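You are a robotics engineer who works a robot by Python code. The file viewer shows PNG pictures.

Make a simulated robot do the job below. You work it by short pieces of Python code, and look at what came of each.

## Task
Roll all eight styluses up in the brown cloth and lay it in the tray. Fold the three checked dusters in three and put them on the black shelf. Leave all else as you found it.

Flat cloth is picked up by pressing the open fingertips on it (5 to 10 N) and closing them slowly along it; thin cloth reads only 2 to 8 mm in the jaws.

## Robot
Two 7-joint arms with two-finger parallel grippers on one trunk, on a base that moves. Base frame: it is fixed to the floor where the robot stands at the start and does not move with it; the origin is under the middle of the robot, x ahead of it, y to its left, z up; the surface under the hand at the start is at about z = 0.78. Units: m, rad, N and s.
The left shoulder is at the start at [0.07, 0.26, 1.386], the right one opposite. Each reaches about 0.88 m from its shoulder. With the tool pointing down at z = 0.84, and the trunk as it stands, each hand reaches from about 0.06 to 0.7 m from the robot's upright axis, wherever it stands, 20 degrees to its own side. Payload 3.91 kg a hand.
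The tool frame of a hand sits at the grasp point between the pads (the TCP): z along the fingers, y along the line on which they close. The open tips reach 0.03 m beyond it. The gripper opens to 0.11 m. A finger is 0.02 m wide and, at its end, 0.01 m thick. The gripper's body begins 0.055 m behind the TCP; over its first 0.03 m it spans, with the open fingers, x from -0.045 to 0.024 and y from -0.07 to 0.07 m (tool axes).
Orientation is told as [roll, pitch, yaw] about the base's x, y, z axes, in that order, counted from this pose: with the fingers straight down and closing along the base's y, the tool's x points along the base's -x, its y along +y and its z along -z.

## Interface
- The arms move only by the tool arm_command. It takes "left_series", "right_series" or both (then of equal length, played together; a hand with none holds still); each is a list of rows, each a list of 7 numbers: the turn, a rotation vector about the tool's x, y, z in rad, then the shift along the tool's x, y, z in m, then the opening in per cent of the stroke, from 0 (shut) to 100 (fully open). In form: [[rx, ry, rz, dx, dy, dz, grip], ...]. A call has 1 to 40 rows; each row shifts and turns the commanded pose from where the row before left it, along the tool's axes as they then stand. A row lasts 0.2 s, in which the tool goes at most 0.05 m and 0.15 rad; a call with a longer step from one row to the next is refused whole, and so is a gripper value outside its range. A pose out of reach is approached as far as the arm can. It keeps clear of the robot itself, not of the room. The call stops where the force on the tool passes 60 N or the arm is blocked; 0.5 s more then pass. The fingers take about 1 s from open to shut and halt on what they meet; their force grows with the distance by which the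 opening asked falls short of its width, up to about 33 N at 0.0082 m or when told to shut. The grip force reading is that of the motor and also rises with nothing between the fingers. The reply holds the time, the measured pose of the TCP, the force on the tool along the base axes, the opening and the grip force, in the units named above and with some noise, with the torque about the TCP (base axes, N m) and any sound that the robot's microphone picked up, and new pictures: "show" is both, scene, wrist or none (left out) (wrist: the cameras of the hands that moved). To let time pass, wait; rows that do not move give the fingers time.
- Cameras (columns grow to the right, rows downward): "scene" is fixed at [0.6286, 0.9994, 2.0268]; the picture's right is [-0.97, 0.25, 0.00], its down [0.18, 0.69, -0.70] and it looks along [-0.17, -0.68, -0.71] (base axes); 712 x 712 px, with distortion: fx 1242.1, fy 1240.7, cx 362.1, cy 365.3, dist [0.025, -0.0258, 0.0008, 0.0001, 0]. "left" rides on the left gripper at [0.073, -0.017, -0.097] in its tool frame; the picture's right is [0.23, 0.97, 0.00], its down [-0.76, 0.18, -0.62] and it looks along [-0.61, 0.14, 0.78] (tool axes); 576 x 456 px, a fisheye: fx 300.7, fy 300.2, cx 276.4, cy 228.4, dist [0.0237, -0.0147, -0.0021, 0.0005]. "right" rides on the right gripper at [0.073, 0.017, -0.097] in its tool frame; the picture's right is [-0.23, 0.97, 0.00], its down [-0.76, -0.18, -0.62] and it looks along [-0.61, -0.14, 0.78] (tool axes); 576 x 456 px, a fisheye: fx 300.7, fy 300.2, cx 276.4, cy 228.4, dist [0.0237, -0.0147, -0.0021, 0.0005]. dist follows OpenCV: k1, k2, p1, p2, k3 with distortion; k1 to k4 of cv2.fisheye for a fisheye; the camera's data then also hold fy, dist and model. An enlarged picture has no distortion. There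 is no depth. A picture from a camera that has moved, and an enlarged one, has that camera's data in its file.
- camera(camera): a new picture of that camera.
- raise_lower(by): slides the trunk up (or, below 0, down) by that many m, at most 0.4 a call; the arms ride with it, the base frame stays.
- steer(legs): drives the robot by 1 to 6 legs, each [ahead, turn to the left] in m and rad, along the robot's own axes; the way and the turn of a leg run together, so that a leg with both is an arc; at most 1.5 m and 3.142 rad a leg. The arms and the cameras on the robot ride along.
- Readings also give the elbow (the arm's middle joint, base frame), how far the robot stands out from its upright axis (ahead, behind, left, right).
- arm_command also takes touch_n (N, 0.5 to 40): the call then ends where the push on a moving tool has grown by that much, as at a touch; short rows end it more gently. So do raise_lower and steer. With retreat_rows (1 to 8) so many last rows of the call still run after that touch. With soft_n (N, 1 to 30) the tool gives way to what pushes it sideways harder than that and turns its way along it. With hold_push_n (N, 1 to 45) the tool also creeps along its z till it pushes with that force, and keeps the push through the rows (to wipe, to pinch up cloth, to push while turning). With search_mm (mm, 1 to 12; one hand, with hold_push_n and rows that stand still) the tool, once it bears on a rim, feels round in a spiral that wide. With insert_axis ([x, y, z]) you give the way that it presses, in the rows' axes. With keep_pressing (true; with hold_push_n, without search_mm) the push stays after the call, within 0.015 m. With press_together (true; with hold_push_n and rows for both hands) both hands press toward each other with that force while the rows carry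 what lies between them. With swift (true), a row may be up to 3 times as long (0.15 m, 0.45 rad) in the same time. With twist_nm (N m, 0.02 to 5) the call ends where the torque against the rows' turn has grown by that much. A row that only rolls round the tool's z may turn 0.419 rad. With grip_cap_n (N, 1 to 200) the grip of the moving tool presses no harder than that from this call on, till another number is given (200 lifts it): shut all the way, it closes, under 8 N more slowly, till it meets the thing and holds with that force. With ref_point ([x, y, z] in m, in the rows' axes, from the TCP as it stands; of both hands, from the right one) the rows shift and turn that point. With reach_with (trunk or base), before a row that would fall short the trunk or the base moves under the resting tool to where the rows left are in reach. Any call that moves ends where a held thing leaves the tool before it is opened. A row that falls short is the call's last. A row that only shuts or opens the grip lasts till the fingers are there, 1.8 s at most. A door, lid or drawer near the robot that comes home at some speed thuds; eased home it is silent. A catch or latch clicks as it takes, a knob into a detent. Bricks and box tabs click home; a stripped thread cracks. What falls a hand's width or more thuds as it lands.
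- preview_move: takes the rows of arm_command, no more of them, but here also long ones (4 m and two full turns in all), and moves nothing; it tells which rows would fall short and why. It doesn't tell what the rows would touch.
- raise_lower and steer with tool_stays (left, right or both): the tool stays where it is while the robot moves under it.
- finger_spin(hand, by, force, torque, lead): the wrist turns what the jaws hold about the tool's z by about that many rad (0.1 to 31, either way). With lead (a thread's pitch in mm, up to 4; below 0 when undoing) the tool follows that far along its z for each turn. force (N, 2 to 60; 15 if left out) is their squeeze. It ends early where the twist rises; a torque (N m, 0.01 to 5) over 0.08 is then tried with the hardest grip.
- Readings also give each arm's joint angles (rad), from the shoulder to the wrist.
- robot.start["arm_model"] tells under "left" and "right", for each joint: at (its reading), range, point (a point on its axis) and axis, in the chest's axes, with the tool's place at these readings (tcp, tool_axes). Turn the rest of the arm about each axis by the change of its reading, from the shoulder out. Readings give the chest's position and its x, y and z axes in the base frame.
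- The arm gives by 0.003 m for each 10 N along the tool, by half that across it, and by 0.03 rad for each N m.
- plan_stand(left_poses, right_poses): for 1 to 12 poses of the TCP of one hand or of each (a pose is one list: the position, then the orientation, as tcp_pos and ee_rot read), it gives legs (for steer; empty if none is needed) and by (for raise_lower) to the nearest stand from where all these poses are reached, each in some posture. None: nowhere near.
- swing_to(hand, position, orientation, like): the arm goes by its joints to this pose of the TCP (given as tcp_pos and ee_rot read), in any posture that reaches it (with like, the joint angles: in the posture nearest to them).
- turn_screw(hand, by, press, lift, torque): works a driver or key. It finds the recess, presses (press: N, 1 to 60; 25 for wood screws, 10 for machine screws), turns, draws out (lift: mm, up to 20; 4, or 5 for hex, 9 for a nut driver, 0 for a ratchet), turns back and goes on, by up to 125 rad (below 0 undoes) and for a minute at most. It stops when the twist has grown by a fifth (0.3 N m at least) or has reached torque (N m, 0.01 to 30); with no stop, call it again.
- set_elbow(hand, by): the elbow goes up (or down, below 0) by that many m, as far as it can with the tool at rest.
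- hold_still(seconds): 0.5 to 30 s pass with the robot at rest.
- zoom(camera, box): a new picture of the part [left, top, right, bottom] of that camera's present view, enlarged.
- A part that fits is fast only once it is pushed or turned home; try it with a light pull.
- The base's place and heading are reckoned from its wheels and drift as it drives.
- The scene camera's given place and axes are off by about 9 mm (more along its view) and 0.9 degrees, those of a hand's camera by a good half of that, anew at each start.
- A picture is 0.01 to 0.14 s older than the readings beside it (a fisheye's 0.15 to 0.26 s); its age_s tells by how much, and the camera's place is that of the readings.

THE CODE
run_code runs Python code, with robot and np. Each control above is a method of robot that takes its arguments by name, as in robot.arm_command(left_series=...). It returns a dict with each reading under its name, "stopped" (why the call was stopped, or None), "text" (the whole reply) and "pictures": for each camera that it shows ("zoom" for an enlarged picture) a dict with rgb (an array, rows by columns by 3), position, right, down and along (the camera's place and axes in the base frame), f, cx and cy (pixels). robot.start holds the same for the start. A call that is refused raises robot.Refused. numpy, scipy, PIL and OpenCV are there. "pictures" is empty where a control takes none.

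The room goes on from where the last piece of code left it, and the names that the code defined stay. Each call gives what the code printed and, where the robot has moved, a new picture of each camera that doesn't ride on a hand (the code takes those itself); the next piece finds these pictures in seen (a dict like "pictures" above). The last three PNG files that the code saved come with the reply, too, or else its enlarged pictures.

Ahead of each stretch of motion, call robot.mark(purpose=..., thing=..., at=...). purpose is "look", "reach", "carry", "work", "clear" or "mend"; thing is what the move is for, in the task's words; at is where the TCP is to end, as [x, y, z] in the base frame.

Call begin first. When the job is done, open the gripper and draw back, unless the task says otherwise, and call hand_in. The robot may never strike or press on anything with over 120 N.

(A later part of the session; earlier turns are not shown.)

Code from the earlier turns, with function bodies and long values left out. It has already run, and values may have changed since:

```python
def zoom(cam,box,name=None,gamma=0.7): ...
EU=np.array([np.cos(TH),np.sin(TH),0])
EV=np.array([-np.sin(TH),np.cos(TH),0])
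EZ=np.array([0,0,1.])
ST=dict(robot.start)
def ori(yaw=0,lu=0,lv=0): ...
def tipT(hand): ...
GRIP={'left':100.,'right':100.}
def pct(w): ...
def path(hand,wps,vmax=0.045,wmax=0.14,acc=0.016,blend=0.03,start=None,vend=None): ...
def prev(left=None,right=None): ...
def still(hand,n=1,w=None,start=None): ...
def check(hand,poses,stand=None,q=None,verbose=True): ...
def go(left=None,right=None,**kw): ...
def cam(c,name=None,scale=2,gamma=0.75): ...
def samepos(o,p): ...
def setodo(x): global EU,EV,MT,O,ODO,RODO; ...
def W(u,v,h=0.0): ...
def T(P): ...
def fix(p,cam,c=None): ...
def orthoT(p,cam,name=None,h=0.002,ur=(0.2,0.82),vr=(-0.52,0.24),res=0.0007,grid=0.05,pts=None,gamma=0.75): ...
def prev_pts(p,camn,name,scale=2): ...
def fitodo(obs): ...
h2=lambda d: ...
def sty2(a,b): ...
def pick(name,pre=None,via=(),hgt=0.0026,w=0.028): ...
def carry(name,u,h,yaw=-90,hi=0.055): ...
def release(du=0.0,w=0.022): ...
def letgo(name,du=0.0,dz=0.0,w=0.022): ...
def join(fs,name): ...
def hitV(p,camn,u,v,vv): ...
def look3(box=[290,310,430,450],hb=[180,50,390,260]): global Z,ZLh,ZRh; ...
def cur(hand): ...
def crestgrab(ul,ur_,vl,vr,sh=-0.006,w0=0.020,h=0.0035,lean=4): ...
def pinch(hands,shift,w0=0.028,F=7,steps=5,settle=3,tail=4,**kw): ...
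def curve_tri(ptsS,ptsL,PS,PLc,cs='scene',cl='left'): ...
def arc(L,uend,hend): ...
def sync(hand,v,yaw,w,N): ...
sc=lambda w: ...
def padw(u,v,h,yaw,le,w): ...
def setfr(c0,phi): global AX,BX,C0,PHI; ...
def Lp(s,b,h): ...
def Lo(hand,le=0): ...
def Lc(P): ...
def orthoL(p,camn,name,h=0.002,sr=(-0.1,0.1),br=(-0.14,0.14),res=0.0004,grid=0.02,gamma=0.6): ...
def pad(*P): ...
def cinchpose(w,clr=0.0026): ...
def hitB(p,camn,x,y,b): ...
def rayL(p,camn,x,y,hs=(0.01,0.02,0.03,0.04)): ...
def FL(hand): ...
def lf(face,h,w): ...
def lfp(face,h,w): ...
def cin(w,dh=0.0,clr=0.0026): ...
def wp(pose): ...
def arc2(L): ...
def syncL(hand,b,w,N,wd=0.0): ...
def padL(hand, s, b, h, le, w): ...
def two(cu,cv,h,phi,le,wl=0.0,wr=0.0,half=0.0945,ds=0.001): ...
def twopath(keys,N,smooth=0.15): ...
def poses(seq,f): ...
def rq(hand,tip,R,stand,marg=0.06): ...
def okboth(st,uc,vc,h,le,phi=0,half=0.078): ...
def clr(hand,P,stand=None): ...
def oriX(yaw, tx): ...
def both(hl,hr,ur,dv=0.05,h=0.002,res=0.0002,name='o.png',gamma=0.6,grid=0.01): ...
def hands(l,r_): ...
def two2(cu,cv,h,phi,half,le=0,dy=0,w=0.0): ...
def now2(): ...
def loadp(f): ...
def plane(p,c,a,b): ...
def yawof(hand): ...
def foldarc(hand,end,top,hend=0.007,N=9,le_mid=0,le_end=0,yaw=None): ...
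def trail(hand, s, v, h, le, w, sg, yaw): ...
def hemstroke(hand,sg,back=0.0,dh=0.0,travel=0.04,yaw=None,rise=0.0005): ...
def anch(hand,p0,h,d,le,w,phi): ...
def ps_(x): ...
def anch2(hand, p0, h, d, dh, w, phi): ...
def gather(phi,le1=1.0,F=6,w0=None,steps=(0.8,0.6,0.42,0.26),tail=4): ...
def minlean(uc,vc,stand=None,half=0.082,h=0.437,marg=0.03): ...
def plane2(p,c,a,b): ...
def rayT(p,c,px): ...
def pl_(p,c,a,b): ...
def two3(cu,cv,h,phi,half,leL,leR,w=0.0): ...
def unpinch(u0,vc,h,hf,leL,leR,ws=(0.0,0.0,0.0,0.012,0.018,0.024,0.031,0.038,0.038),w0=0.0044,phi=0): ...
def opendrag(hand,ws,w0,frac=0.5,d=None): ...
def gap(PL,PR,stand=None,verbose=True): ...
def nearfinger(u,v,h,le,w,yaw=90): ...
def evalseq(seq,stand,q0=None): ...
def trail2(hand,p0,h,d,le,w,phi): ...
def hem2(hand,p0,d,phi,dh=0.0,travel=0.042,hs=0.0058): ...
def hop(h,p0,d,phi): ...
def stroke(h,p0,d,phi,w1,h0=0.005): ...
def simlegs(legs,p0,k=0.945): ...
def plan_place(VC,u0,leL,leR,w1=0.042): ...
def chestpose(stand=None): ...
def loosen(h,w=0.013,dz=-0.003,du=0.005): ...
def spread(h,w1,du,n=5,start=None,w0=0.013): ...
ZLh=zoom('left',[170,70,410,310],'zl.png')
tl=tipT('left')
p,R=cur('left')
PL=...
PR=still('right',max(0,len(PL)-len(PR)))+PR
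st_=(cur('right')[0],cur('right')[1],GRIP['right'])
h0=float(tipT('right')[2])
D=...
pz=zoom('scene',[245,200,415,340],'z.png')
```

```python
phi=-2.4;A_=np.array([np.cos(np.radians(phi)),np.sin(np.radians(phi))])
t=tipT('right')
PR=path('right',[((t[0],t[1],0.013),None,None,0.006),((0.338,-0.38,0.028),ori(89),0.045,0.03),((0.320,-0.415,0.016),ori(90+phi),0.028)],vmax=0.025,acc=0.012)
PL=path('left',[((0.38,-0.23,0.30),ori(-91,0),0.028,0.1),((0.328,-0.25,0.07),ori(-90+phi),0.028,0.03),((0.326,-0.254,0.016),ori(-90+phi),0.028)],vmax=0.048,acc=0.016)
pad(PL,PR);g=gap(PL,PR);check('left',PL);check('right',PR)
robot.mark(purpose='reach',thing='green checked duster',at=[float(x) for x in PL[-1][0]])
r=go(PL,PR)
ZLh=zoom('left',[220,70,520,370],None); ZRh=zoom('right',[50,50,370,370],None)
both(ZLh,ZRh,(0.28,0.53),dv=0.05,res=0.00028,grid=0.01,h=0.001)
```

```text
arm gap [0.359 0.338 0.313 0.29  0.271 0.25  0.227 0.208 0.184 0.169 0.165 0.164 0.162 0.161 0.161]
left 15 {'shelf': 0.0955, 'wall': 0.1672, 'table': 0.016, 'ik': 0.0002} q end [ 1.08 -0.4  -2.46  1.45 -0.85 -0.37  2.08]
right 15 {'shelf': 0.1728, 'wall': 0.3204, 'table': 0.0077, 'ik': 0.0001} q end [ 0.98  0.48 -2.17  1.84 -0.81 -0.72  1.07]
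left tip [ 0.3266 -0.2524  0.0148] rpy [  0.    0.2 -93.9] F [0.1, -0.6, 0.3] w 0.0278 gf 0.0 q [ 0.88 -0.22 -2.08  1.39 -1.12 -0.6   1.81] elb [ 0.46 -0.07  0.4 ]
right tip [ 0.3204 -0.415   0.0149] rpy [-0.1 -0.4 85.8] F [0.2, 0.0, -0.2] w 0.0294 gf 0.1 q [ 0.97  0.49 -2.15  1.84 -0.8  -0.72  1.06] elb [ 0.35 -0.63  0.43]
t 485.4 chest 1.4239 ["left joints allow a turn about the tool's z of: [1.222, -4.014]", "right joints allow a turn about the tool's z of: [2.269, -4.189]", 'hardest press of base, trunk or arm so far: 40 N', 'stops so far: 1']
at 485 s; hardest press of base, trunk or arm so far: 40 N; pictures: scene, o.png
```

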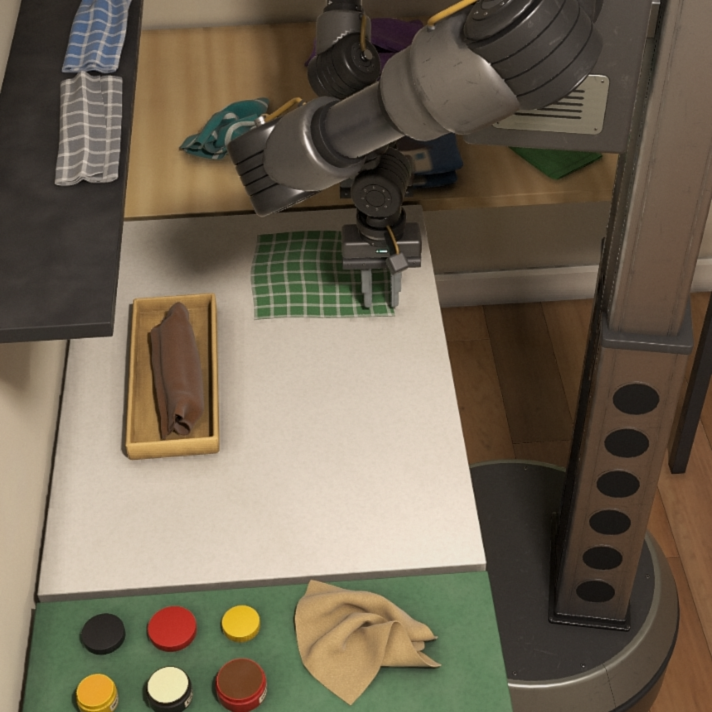

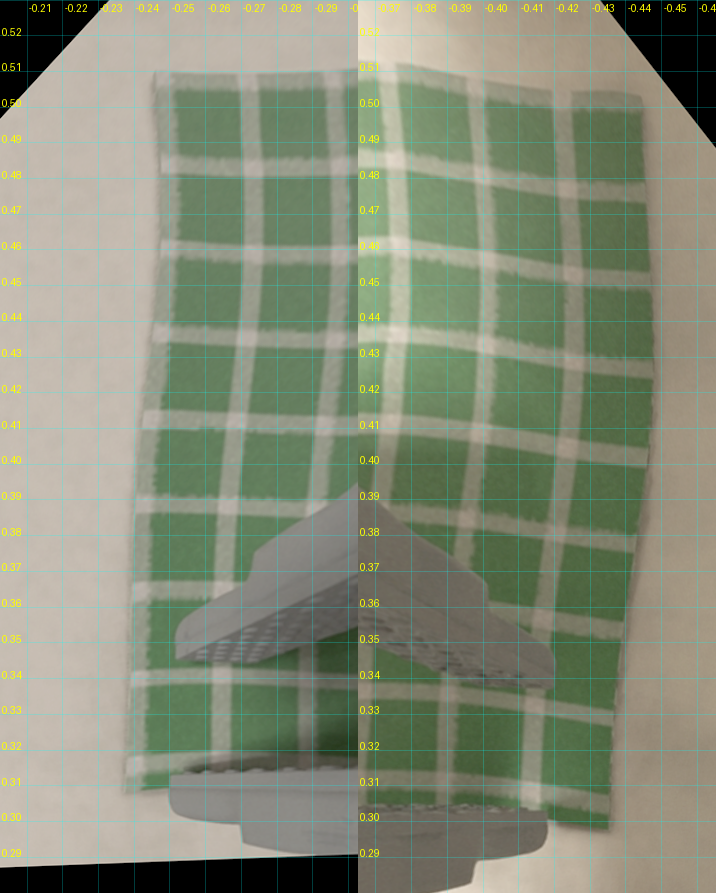

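```python
PL=path('left',[((0.3258,-0.255,0.003),ori(-90+phi),None)],vmax=0.02,acc=0.012)
PR=path('right',[((0.3195,-0.416,0.003),ori(90+phi),None)],vmax=0.02,acc=0.012)
gap(PL,PR)
robot.mark(purpose='reach',thing='green checked duster',at=[float(x) for x in PL[-1][0]])
r=go(PL,PR,quiet=True)
prev([(cur('left')[0]+EU*0.011,cur('left')[1],0)],[(cur('right')[0]+EU*0.011,cur('right')[1],0)])
r=pinch(('left','right'),{'left':tuple(0.011*A_),'right':tuple(0.011*A_)},F=6,tail=3)
if min(ST['left_grip_width'],ST['right_grip_width'])>0.0012:
    E={'left':(0.407,-0.2585),'right':(0.4005,-0.4195)};H={'left':(0.494,-0.263),'right':(0.4905,-0.4245)};S={}
    for h in E:
        y=(-90 if h=='left' else 90)+phi
        P=foldarc(h,E[h],0.041,hend=0.0085,yaw=y,N=10)
        P+=hem2(h,E[h],A_,phi)
        P+=path(h,[((H[h][0]-0.018,H[h][1]+0.001,0.018),ori(y,-4),0.028,0.01),((H[h][0],H[h][1],0.016),ori(y),0.028)],start=P[-1],vmax=0.02,acc=0.03)
        S[h]=P
    PL,PR=S['left'],S['right'];pad(PL,PR);gap(PL,PR);check('left',PL);check('right',PR)
    robot.mark(purpose='work',thing='green checked duster',at=[float(x) for x in PL[-1][0]])
    r=go(PL,PR)
pz=zoom('scene',[240,210,370,340],'z.png')
ZLh=zoom('left',[70,60,370,360],None); ZRh=zoom('right',[200,50,500,350],'zr.png',gamma=0.55)
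both(ZLh,ZRh,(0.35,0.53),dv=0.05,res=0.00022,grid=0.01,h=0.003)
```

```text
arm gap [0.163 0.162 0.161]
1 rows: every row is in reach
left tip [ 0.3346 -0.255  -0.001 ] rpy [ -0.2   0.1 -94.2] F [-1.4, -0.4, 6.1] w 0.0021 gf 21.0 q [ 0.84 -0.2  -2.04  1.31 -1.09 -0.61  1.69] elb [ 0.45 -0.07  0.39]
right tip [ 0.33   -0.4161 -0.0012] rpy [ 0.3  0.2 86.3] F [-1.1, 0.5, 6.2] w 0.0023 gf 21.8 q [ 0.96  0.47 -2.15  1.77 -0.78 -0.68  1.01] elb [ 0.35 -0.62  0.43]
t 488.7 chest 1.4242 ["left joints allow a turn about the tool's z of: [1.396, -4.014]", "right joints allow a turn about the tool's z of: [2.269, -4.189]", 'hardest press of base, trunk or arm so far: 40 N', 'stops so far: 1']
arm gap [0.161 0.161 0.161 0.161 0.161 0.161 0.161 0.161 0.161 0.161 0.161 0.161 0.161 0.161 0.161 0.161 0.161 0.161 0.162 0.162 0.162 0.162]
left 22 {'shelf': 0.0674, 'wall': 0.2066, 'table': 0.0047, 'ik': 0.0002} q end [ 1.   -0.17 -1.98  1.   -1.01 -0.31  1.36]
right 22 {'shelf': 0.0923, 'wall': 0.2163, 'table': 0.0047, 'ik': 0.0002} q end [ 1.1   0.32 -2.06  1.35 -0.86 -0.31  0.86]
left tip [ 0.4956 -0.2617  0.0177] rpy [  0.2  -0.1 -93.4] F [0.0, -0.3, -0.2] w 0.0281 gf 0.1 q [ 1.   -0.15 -1.96  1.02 -1.02 -0.33  1.36] elb [ 0.5  -0.06  0.44]
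right tip [ 0.4917 -0.4248  0.0174] rpy [ 0.   0.1 86.3] F [0.2, 0.2, -0.1] w 0.0273 gf 0.1 q [ 1.1   0.33 -2.05  1.36 -0.86 -0.31  0.86] elb [ 0.4  -0.58  0.46]
t 493.5 chest 1.4242 ["left joints allow a turn about the tool's z of: [4.712, -2.793]", "right joints allow a turn about the tool's z of: [5.585, -4.189]", 'hardest press of base, trunk or arm so far: 40 N', 'stops so far: 1']
at 493 s; hardest press of base, trunk or arm so far: 40 N; pictures: scene, z.png, zr.png, o.png
```

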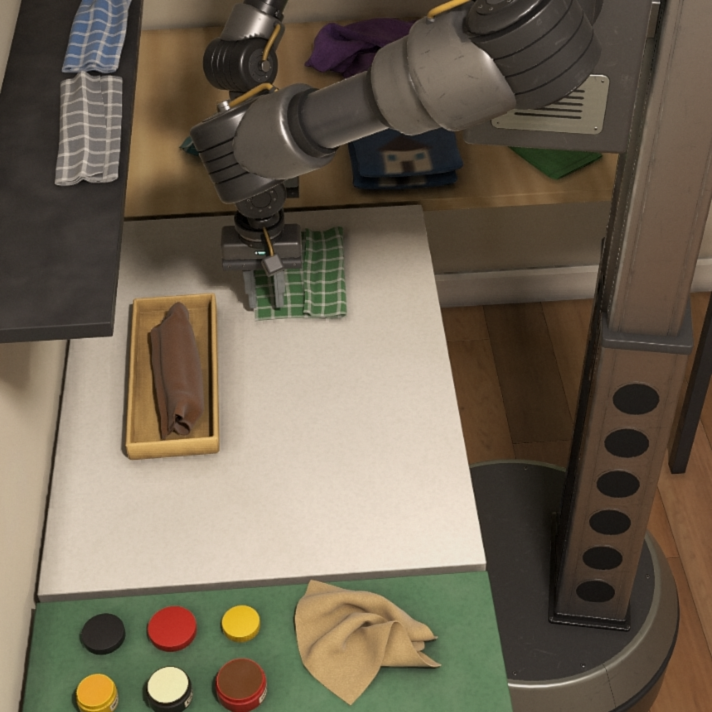

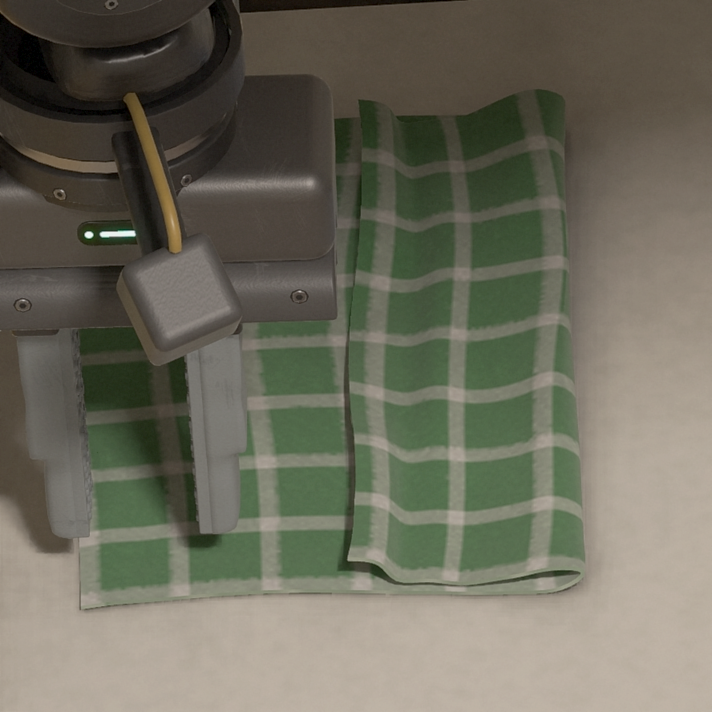

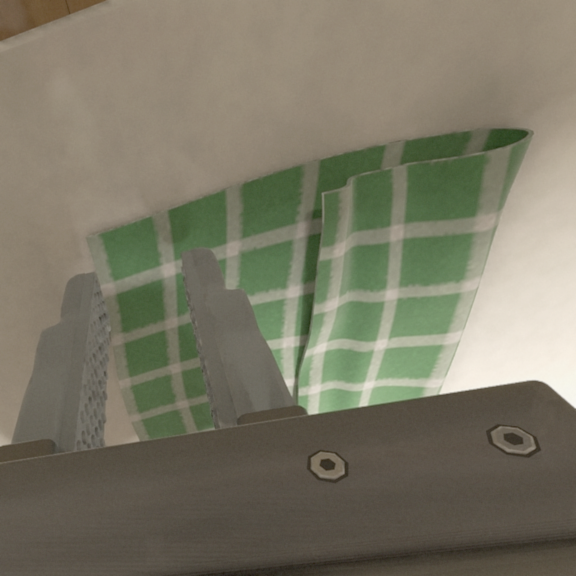

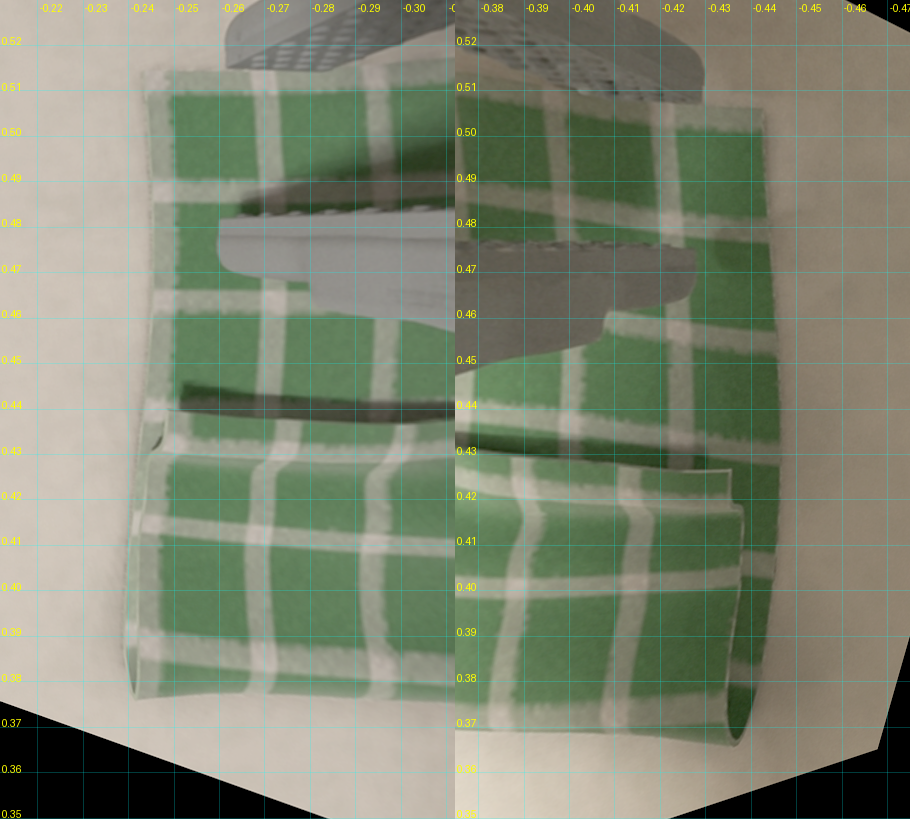

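```python
PL=path('left',[((0.4955,-0.262,0.003),ori(-90-0.5),None)],vmax=0.02,acc=0.012)
PR=path('right',[((0.4907,-0.425,0.003),ori(90-4),None)],vmax=0.02,acc=0.012)
gap(PL,PR)
robot.mark(purpose='reach',thing='green checked duster',at=[float(x) for x in PL[-1][0]])
r=go(PL,PR,quiet=True)
r=pinch(('left','right'),{'left':(-0.011,0.0001),'right':(-0.011,0.0008)},F=6,tail=3)
if min(ST['left_grip_width'],ST['right_grip_width'])>0.0012:
    PL=foldarc('left',(0.4195,-0.2585),0.039,hend=0.012,yaw=-91.5,N=10);PR=foldarc('right',(0.416,-0.4215),0.039,hend=0.012,yaw=88,N=10)
    pad(PL,PR);gap(PL,PR)
    robot.mark(purpose='work',thing='green checked duster',at=[float(x) for x in PL[-1][0]])
    r=go(PL,PR)
pz=zoom('scene',[280,270,370,340],'z.png')
ZLh=zoom('left',[150,60,430,340],None); ZRh=zoom('right',[150,50,430,330],'zr.png',gamma=0.55)
both(ZLh,ZRh,(0.35,0.47),dv=0.05,res=0.0002,grid=0.01,h=0.004)
```

```text
arm gap [0.163 0.163 0.163]
left tip [ 0.4843 -0.2624 -0.0006] rpy [  0.4  -0.2 -92. ] F [1.5, -0.7, 5.5] w 0.0023 gf 18.7 q [ 0.96 -0.17 -1.97  0.97 -1.   -0.35  1.36] elb [ 0.48 -0.06  0.42]
right tip [ 0.4791 -0.4239 -0.0009] rpy [-0.4 -0.2 84.5] F [1.5, 0.5, 5.3] w 0.0023 gf 17.1 q [ 1.05  0.34 -2.04  1.35 -0.83 -0.34  0.86] elb [ 0.39 -0.58  0.45]
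t 497.0 chest 1.4243 ["left joints allow a turn about the tool's z of: [4.712, -2.967]", "right joints allow a turn about the tool's z of: [5.411, -4.189]", 'hardest press of base, trunk or arm so far: 40 N', 'stops so far: 1']
arm gap [0.162 0.162 0.162 0.162 0.162 0.163 0.163 0.163 0.163 0.163 0.163]
left tip [ 0.4196 -0.2584  0.0121] rpy [ -0.1   0.2 -93. ] F [-0.2, -1.0, 0.3] w 0.0023 gf 18.1 q [ 0.92 -0.15 -1.95  1.2  -1.08 -0.5   1.52] elb [ 0.48 -0.05  0.41]
right tip [ 0.4161 -0.422   0.0118] rpy [ 0.4 -0.2 86.3] F [0.5, 0.7, 0.1] w 0.0023 gf 16.8 q [ 1.04  0.42 -2.07  1.59 -0.84 -0.48  0.94] elb [ 0.37 -0.61  0.45]
t 499.8 chest 1.425 ["left joints allow a turn about the tool's z of: [4.887, -3.491]", "right joints allow a turn about the tool's z of: [2.618, -4.189]", 'hardest press of base, trunk or arm so far: 40 N', 'stops so far: 1']
at 500 s; hardest press of base, trunk or arm so far: 40 N; pictures: scene, z.png, zr.png, o.png
```

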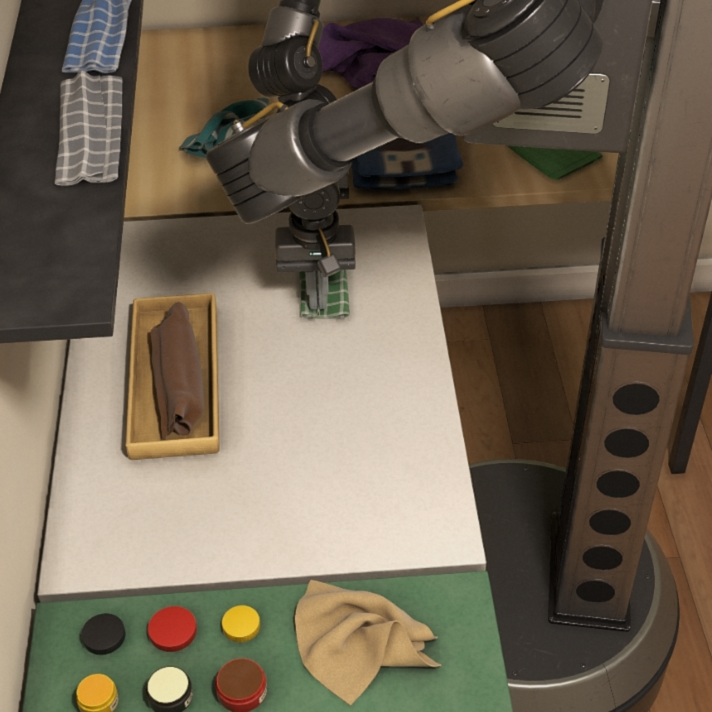

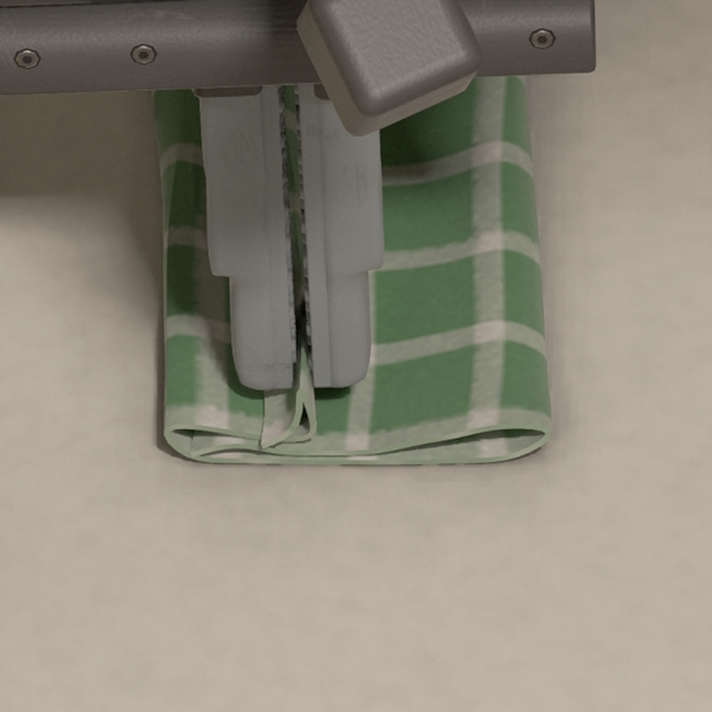

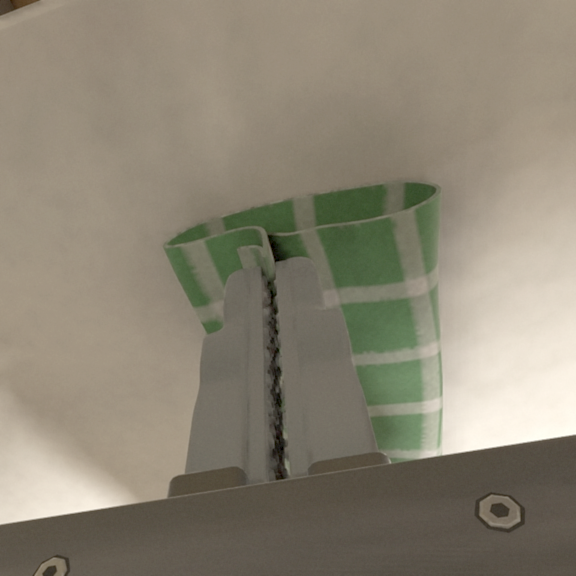

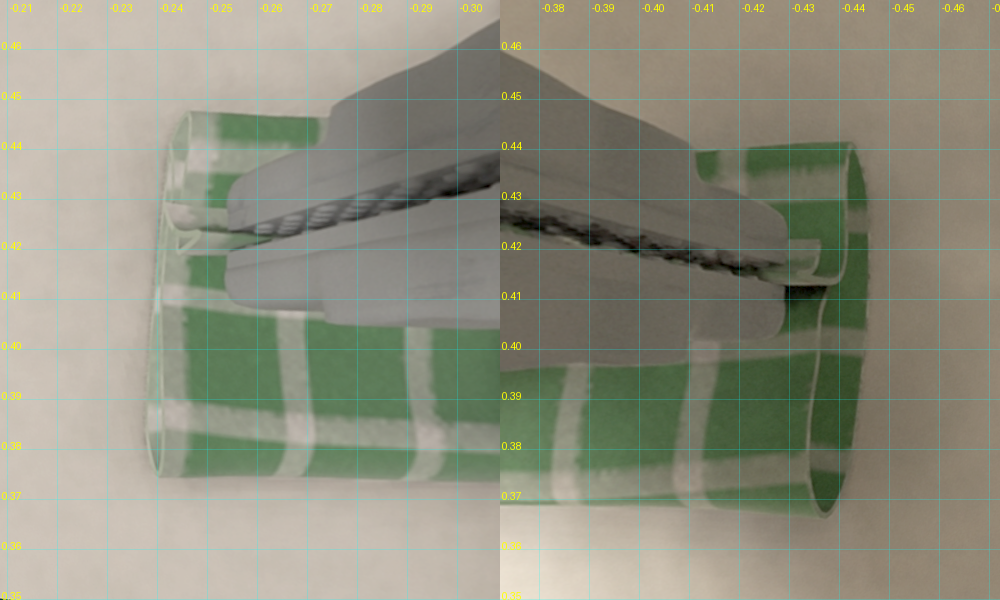

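```python
phi=-1.3;A_=np.array([np.cos(np.radians(phi)),np.sin(np.radians(phi))])
P0={'left':(0.4335,-0.2595),'right':(0.4295,-0.4215)}
S={h:hop(h,P0[h],-A_,phi) for h in P0}
PL,PR=S['left'],S['right'];pad(PL,PR);gap(PL,PR);check('left',PL);check('right',PR)
robot.mark(purpose='work',thing='green checked duster',at=[float(x) for x in PL[-1][0]])
r=go(PL,PR)
pz=zoom('scene',[280,270,370,340],'z.png')
ZLh=zoom('left',[150,60,430,340],None); ZRh=zoom('right',[150,50,430,330],'zr.png',gamma=0.55)
both(ZLh,ZRh,(0.35,0.47),dv=0.05,res=0.0002,grid=0.01,h=0.004)
```

```text
arm gap [0.164 0.164 0.164 0.163 0.162 0.162 0.162 0.162]
left 8 {'shelf': 0.0687, 'wall': 0.2125, 'table': 0.0048, 'ik': 0.0001} q end [ 0.93 -0.16 -1.9   0.95 -1.09 -0.17  1.31]
right 8 {'shelf': 0.1043, 'wall': 0.2209, 'table': 0.0048, 'ik': 0.0002} q end [ 1.06  0.3  -2.06  1.31 -0.99 -0.15  0.87]
left tip [ 0.4309 -0.2597  0.0073] rpy [-13.7   0.  -92.7] F [0.0, -0.4, 0.0] w 0.0068 gf 0.0 q [ 0.92 -0.16 -1.88  0.94 -1.1  -0.17  1.3 ] elb [ 0.48 -0.06  0.42]
right tip [ 0.4262 -0.4217  0.008 ] rpy [13.4  0.1 87.6] F [0.3, -0.1, 0.1] w 0.0052 gf 0.0 q [ 1.05  0.3  -2.04  1.31 -1.01 -0.15  0.86] elb [ 0.4  -0.57  0.45]
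t 501.8 chest 1.425 ["left joints allow a turn about the tool's z of: [4.712, -2.443]", "right joints allow a turn about the tool's z of: [2.443, -4.014]", 'hardest press of base, trunk or arm so far: 40 N', 'stops so far: 1']
at 502 s; hardest press of base, trunk or arm so far: 40 N; pictures: scene, z.png, zr.png, o.png
```

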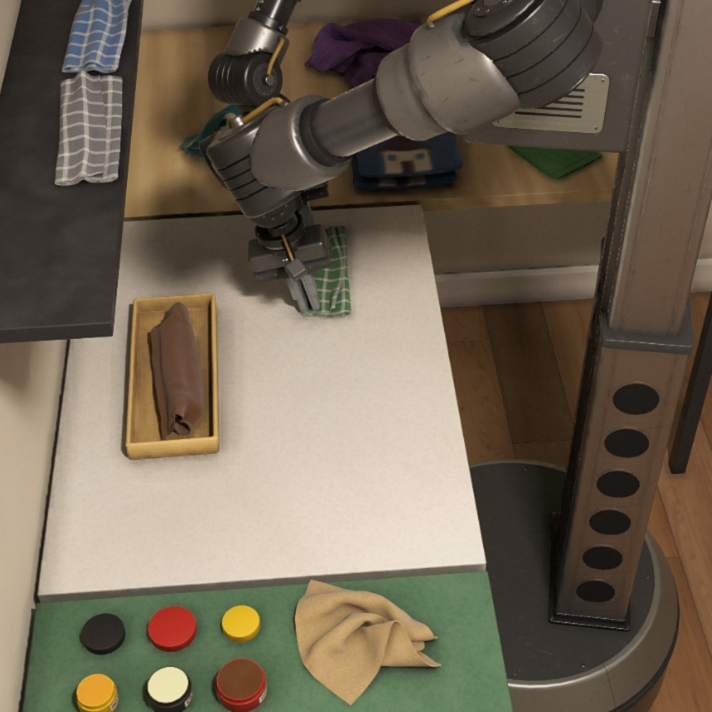

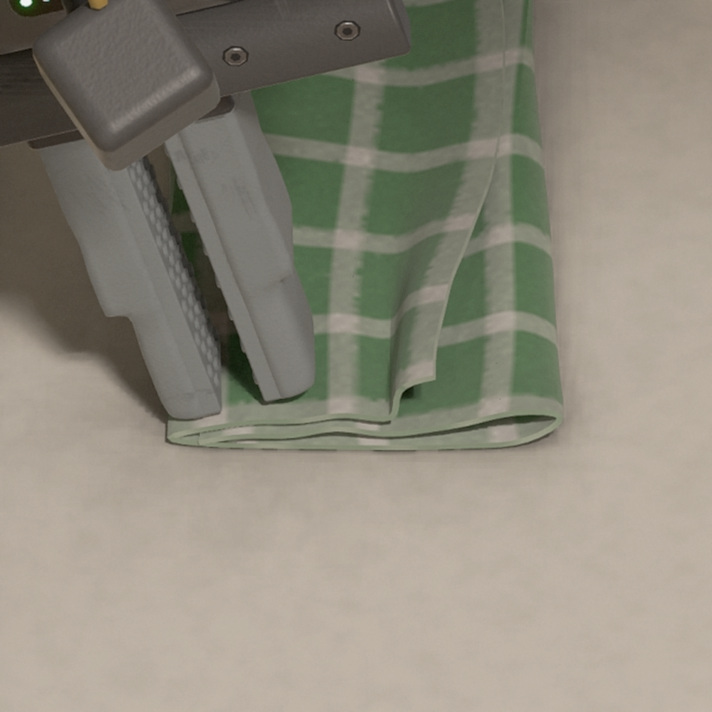

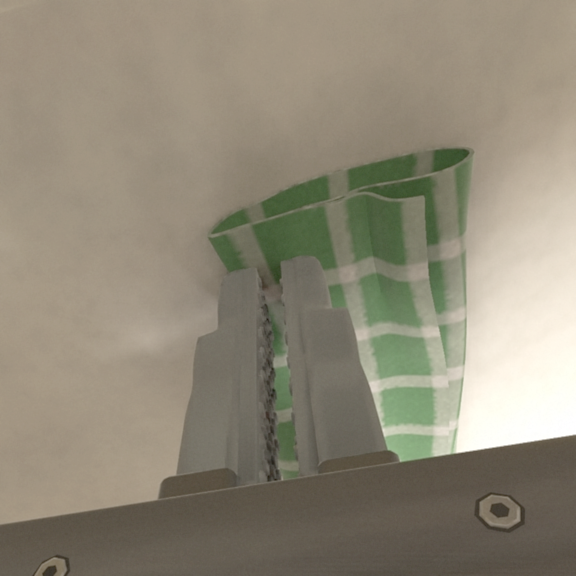

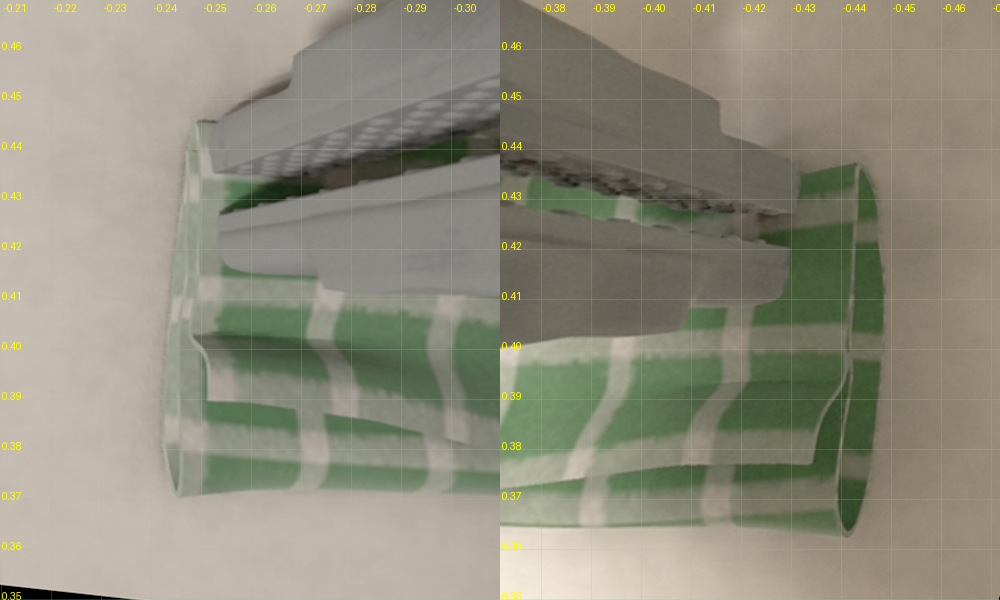

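```python
P1={'left':(0.4305,-0.2635),'right':(0.4235,-0.4255)}
S={}
for h in P1:
    a=np.array(P0[h]);b=np.array(P1[h])
    S[h]=[ps_(anch2(h,a,0.012,-A_,0.003,0.006,phi)),ps_(anch2(h,b,0.013,-A_,0.003,0.006,phi)),ps_(anch2(h,b,0.008,-A_,0.003,0.006,phi)),ps_(anch2(h,b,0.005,-A_,0.003,0.006,phi))]
robot.mark(purpose='work',thing='green checked duster',at=[float(x) for x in S['left'][-1][0]])
r=go(S['left'],S['right'],quiet=True)
ZLh=zoom('left',[150,60,430,340],None); ZRh=zoom('right',[150,50,430,330],None)
both(ZLh,ZRh,(0.35,0.47),dv=0.05,res=0.0002,grid=0.01,h=0.004)
```

```text
at 503 s; hardest press of base, trunk or arm so far: 40 N; pictures: scene, o.png
```

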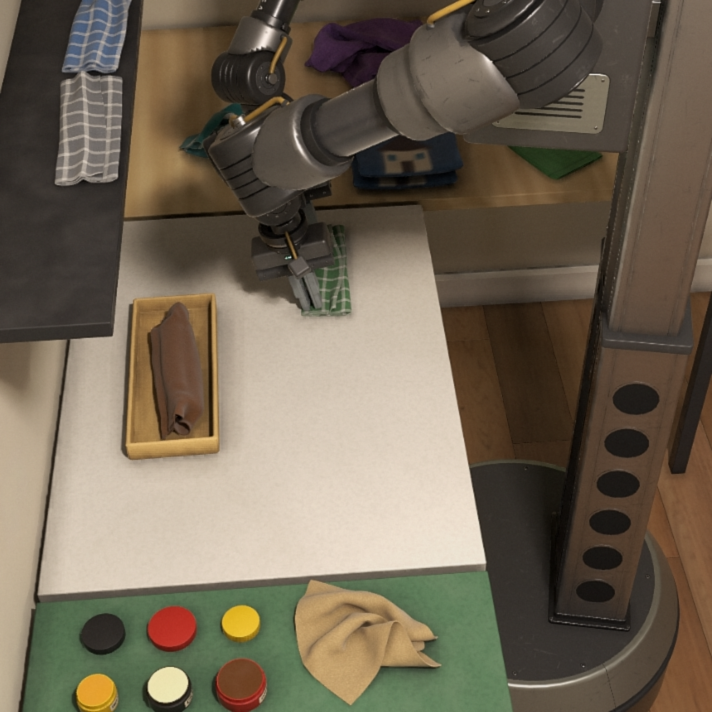

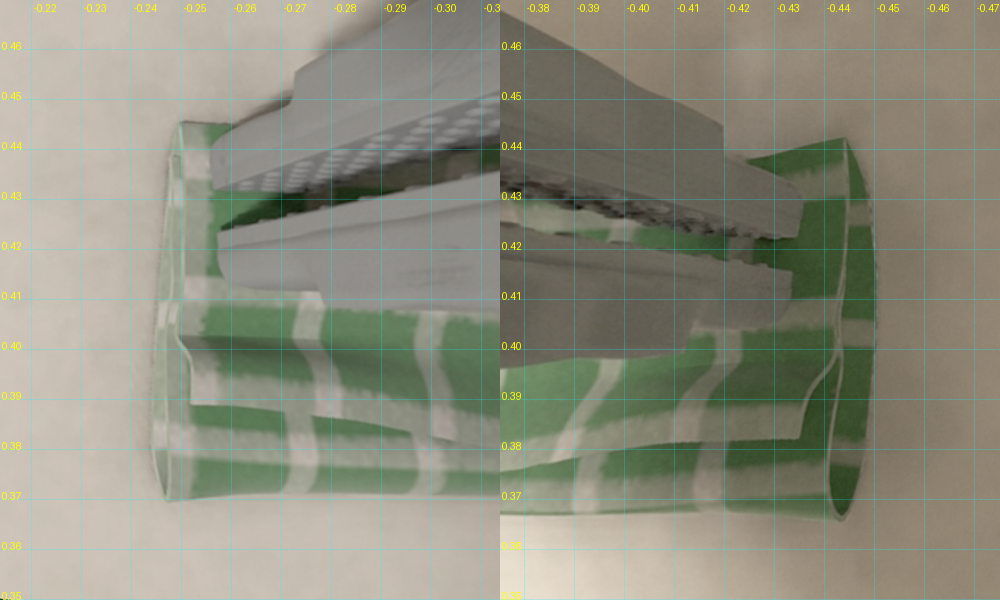

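```python
PL=stroke('left',P1['left'],-A_,phi,0.041);PR=stroke('right',P1['right'],-A_,phi,0.039);gap(PL,PR);prev(PL,PR)
r=go(PL,PR,hold_push_n=4)
pz=zoom('scene',[280,265,370,335],'z.png')
ZLh=zoom('left',[150,60,430,340],None); ZRh=zoom('right',[150,50,430,330],'zr.png',gamma=0.55)
both(ZLh,ZRh,(0.35,0.47),dv=0.05,res=0.0002,grid=0.01,h=0.003)
```

```text
arm gap [0.162 0.162 0.162 0.162 0.162 0.162 0.162 0.162 0.162 0.162]
10 rows: every row is in reach
left tip [ 0.4095 -0.2627  0.0058] rpy [ -5.1   0.  -92.7] F [0.3, -0.8, 1.2] w 0.0408 gf 0.3 q [ 0.89 -0.15 -1.91  1.12 -1.08 -0.42  1.45] elb [ 0.47 -0.05  0.4 ]
right tip [ 0.4029 -0.4254  0.0039] rpy [ 4.8 -0.3 87.3] F [1.0, 0.5, 2.8] w 0.0393 gf 0.0 q [ 1.02  0.41 -2.05  1.54 -0.89 -0.41  0.91] elb [ 0.37 -0.61  0.45]
t 505.5 chest 1.4249 ["left joints allow a turn about the tool's z of: [4.887, -2.269]", "right joints allow a turn about the tool's z of: [2.443, -4.189]", 'hardest press of base, trunk or arm so far: 40 N', 'stops so far: 1']
at 506 s; hardest press of base, trunk or arm so far: 40 N; pictures: scene, z.png, zr.png, o.png
```

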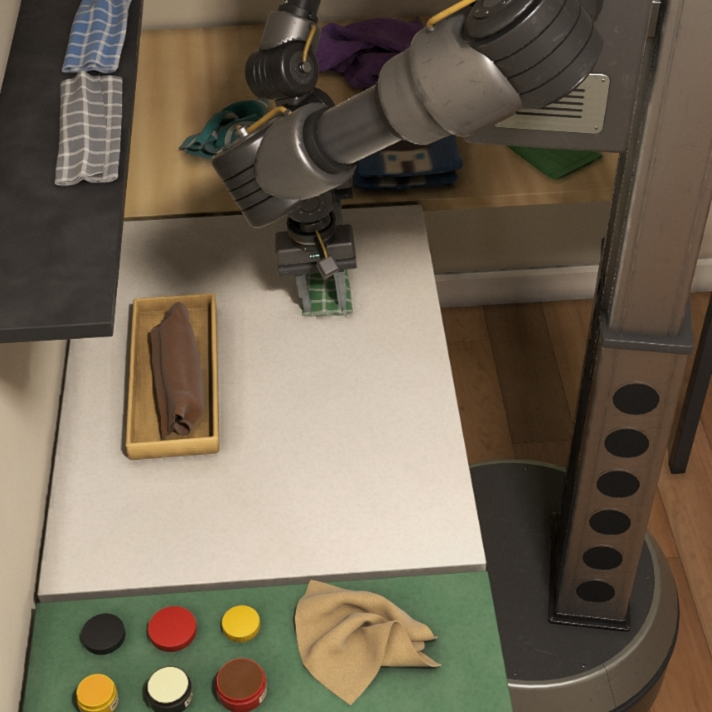

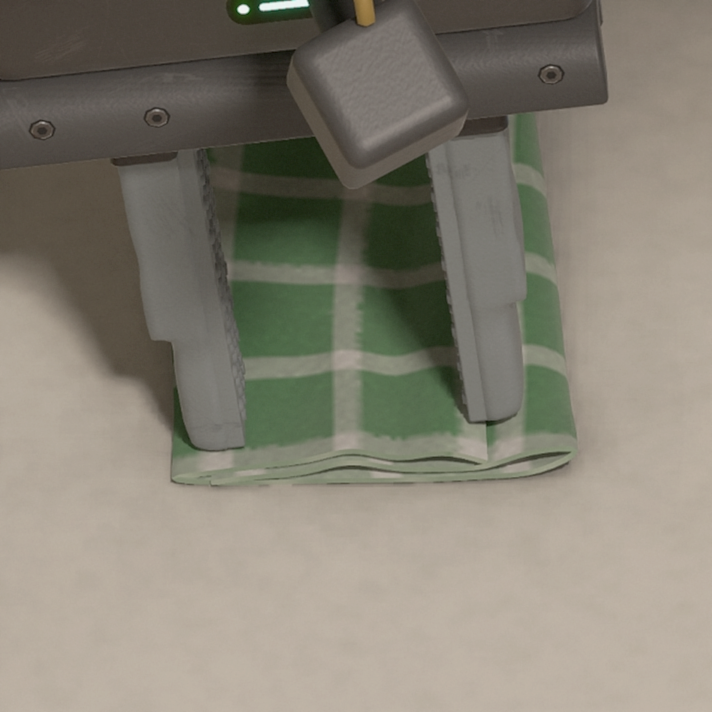

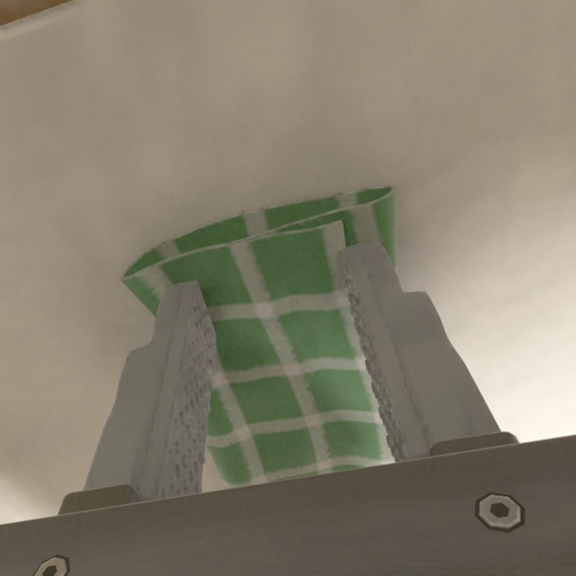

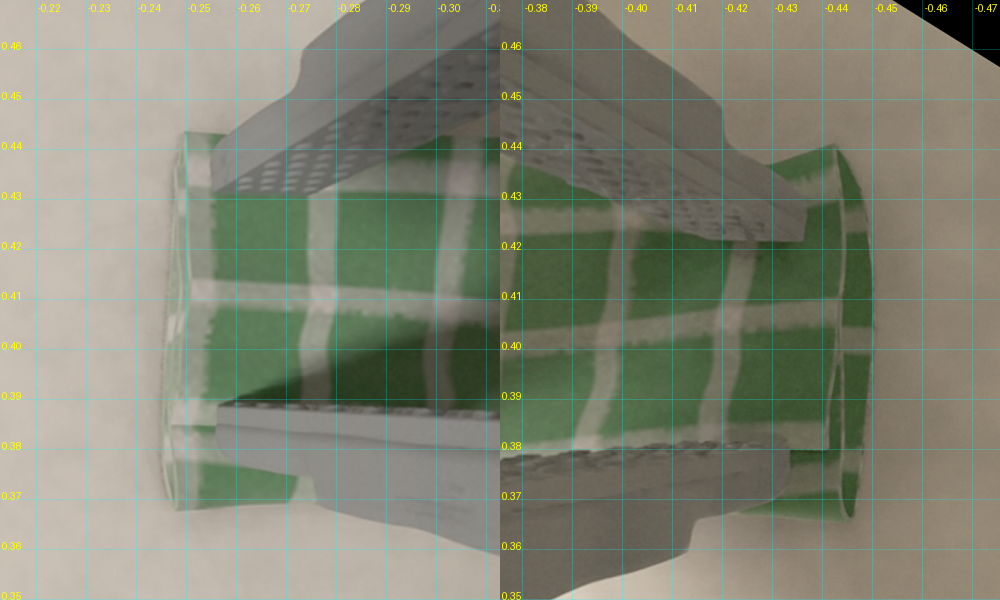

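```python
def gather2(phi,P,trim=0.004,F=8,le1=0.3):
    A=np.array([np.cos(np.radians(phi)),np.sin(np.radians(phi))]);S={}
    for h in ('left','right'):
        w=ST[h+'_grip_width']-trim;t=tipT(h);h0=t[2]-ST[h+'_grip_width']/2*np.sin(np.radians(5))
        seq=[(5,w),(2.5,w),(le1,w),(le1,w),(le1,w)]+[(le1,x) for x in np.linspace(w,0.009,6)[1:]]
        Q=[ps_(anch(h,P[h],h0,-A,le,x,phi)) for le,x in seq]
        a=ps_(anch(h,P[h],h0,-A,le1,0.004,phi));Q+=[(a[0],a[1],0.0)]*4
        S[h]=Q
    gap(S['left'],S['right'])
    return go(S['left'],S['right'],hold_push_n=F,grip_cap_n=200)
robot.mark(purpose='reach',thing='green checked duster',at=[float(x) for x in cur('left')[0]+EU*0.018])
r=gather2(phi,P1)
pz=zoom('scene',[280,265,370,335],'z.png')
zoom('left',[210,90,360,240],'zl.png',gamma=0.8);zoom('right',[210,80,360,230],'zr.png',gamma=0.5);
```

```text
arm gap [0.162 0.162 0.162 0.162 0.162 0.162 0.162 0.162 0.162 0.162 0.162 0.162 0.162 0.162]
left tip [ 0.4274 -0.2632  0.0001] rpy [ -0.1   0.3 -92.9] F [-1.7, -0.5, 7.9] w 0.0042 gf 24.4 q [ 0.9  -0.16 -1.93  1.11 -1.06 -0.49  1.45] elb [ 0.47 -0.06  0.41]
right tip [ 0.4212 -0.4245 -0.0005] rpy [ 0.2  0.4 87.4] F [-1.6, 1.0, 8.0] w 0.0065 gf 27.7 q [ 1.01  0.41 -2.05  1.53 -0.84 -0.48  0.88] elb [ 0.37 -0.61  0.44]
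t 508.5 chest 1.425 ["left joints allow a turn about the tool's z of: [4.887, -3.316]", "right joints allow a turn about the tool's z of: [5.76, -4.189]", 'hardest press of base, trunk or arm so far: 40 N', 'stops so far: 1']
at 509 s; hardest press of base, trunk or arm so far: 40 N; pictures: scene, z.png, zl.png, zr.png
```

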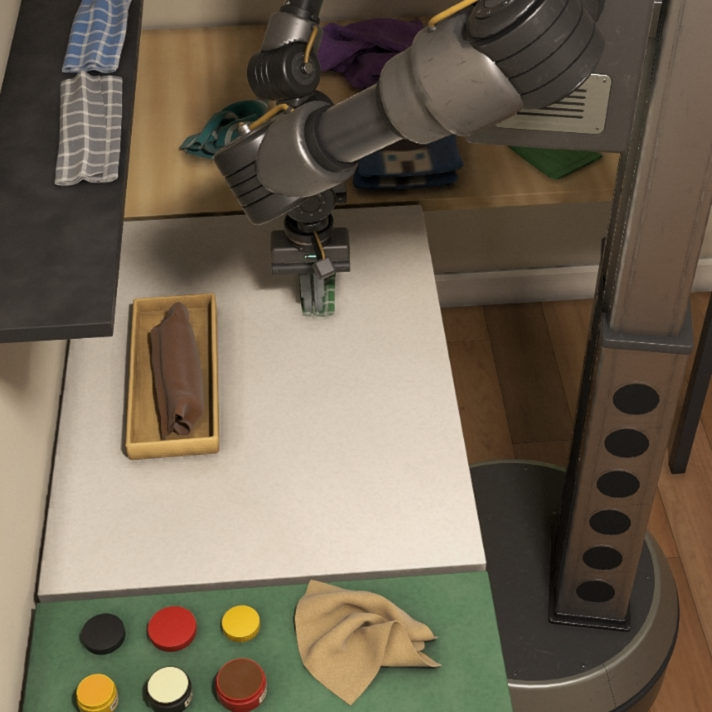

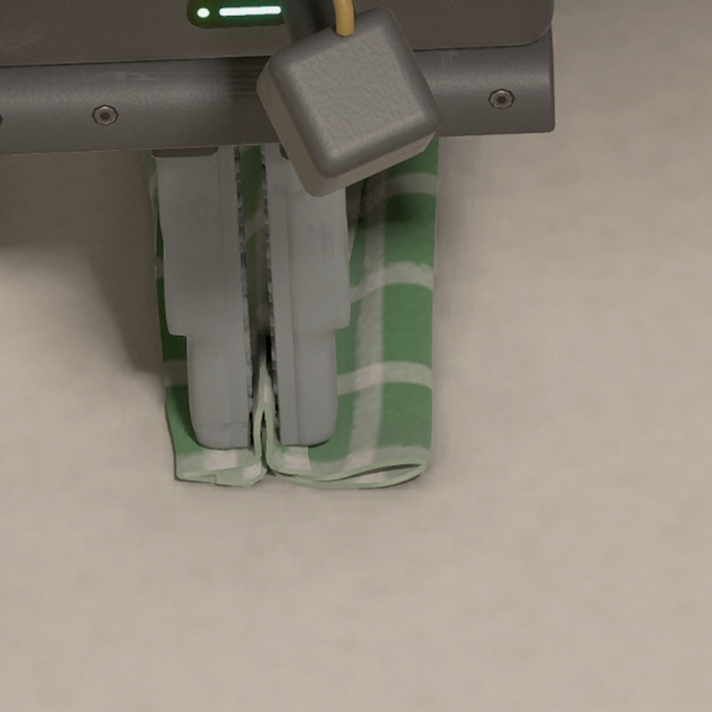

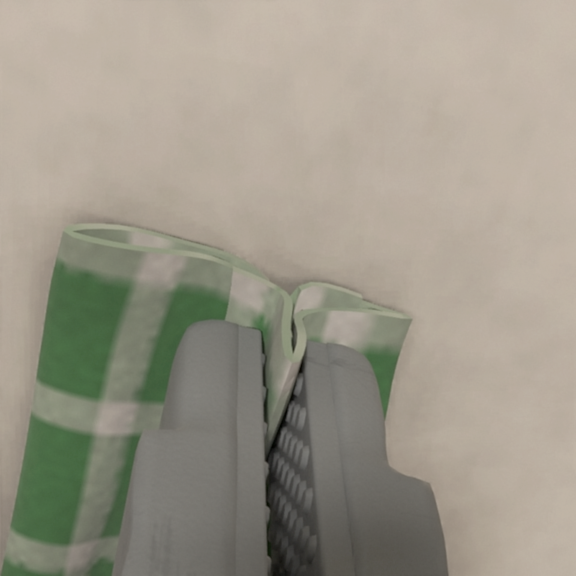

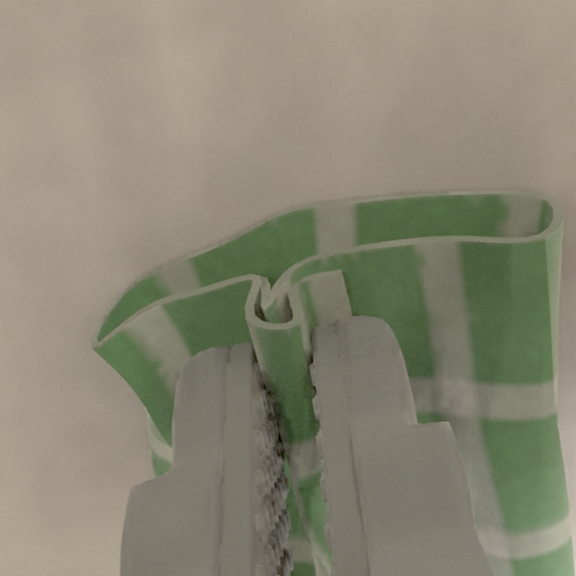

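```python
k0=now2();hf=k0[4]
for su in (0.11,0.127):
  for hd in (12,15,18,21):
    a=evalseq([(0.52,0.0,0.5,0,hf,-5),(0.62,0.08,0.48,0,hf,-4),(0.70,0.08,0.423,0,hf,0),(0.68,0.08,0.423,0,hf,0)],(su,-0.155,hd,1.425),(np.array([2.13,-0.04,-1.73,2.,-1.22,0.36,2.18]),np.array([2.19,0.47,-1.88,2.3,-1.2,0.31,1.69])))
    print(su,hd,'ik %.4f gap %.3f q4 %.2f %.2f'%(a[:,0].max(),a[:,2].min(),a[2,3],a[2,4]))
seq=twopath([(k0[0],k0[1],0.0,k0[3],hf,0),(0.43,-0.335,0.15,k0[3]-1,hf,0),(0.475,-0.26,0.50,-11,hf,-5)],17)
PL,PR=poses(seq,two2);pad(PL,PR);g=gap(PL,PR);check('left',PL);check('right',PR);prev(PL,PR);
```

```text
0.11 12 ik 0.0001 gap 0.130 q4 1.14 0.91
0.11 15 ik 0.0002 gap 0.127 q4 1.04 1.02
0.11 18 ik 0.0001 gap 0.124 q4 0.93 1.13
0.11 21 ik 0.0002 gap 0.119 q4 0.80 1.22
0.127 12 ik 0.0002 gap 0.137 q4 1.25 1.02
0.127 15 ik 0.0001 gap 0.135 q4 1.16 1.12
0.127 18 ik 0.0001 gap 0.132 q4 1.06 1.22
0.127 21 ik 0.0001 gap 0.128 q4 0.96 1.30
arm gap [0.161 0.161 0.161 0.161 0.161 0.161 0.155 0.152 0.152 0.156 0.161 0.161 0.161 0.161 0.161 0.161 0.161 0.161]
left 18 {'shelf': 0.0461, 'wall': 0.1373, 'table': 0.0047, 'ik': 0.0001} q end [ 2.01  0.16 -1.52  2.15 -1.47  0.35  2.03]
right 18 {'shelf': 0.1122, 'wall': 0.2668, 'table': 0.0047, 'ik': 0.0} q end [ 2.02  0.31 -1.53  2.25 -1.46  0.36  1.96]
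18 rows: every row is in reach
at 509 s; hardest press of base, trunk or arm so far: 40 N; pictures: scene
```

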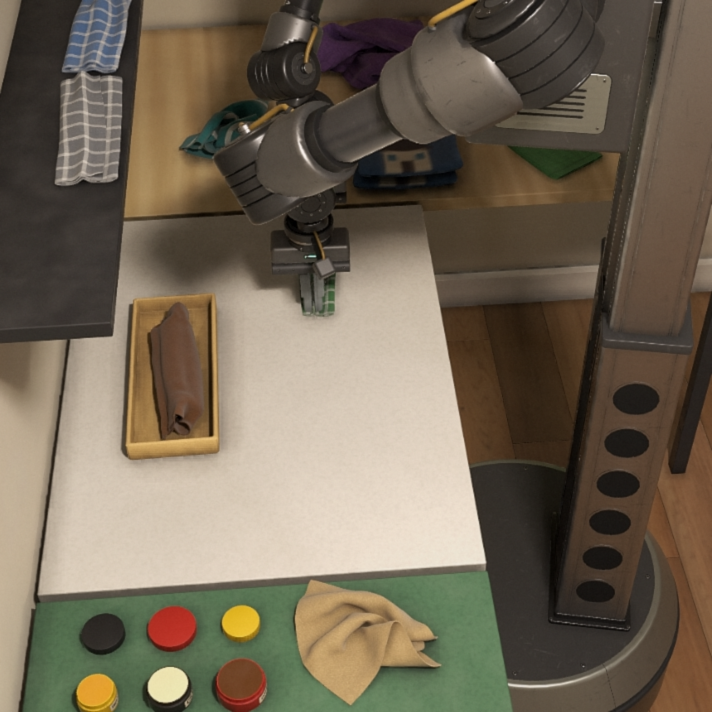

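```python
print(len(PL),len(PR)); print(now2())
print(PL[0],PL[-1])
```

```text
18 18
(np.float64(0.4242931353261473), np.float64(-0.34385456450810437), np.float64(-0.00018834750398066813), -2.2121605542264278, np.float64(0.08071182513207473))
(array([ 0.3572, -0.3423,  0.8147]), array([[ 0.2363,  0.9717,  0.    ],
       [ 0.9717, -0.2363,  0.    ],
       [ 0.    ,  0.    , -1.    ]]), 0.0) (array([ 0.4325, -0.2732,  1.3099]), array([[ 0.3814,  0.9209,  0.0806],
       [ 0.9244, -0.38  , -0.0332],
       [ 0.    ,  0.0872, -0.9962]]), 0.0)
at 509 s; hardest press of base, trunk or arm so far: 40 N; pictures: none, as the robot has not moved
```

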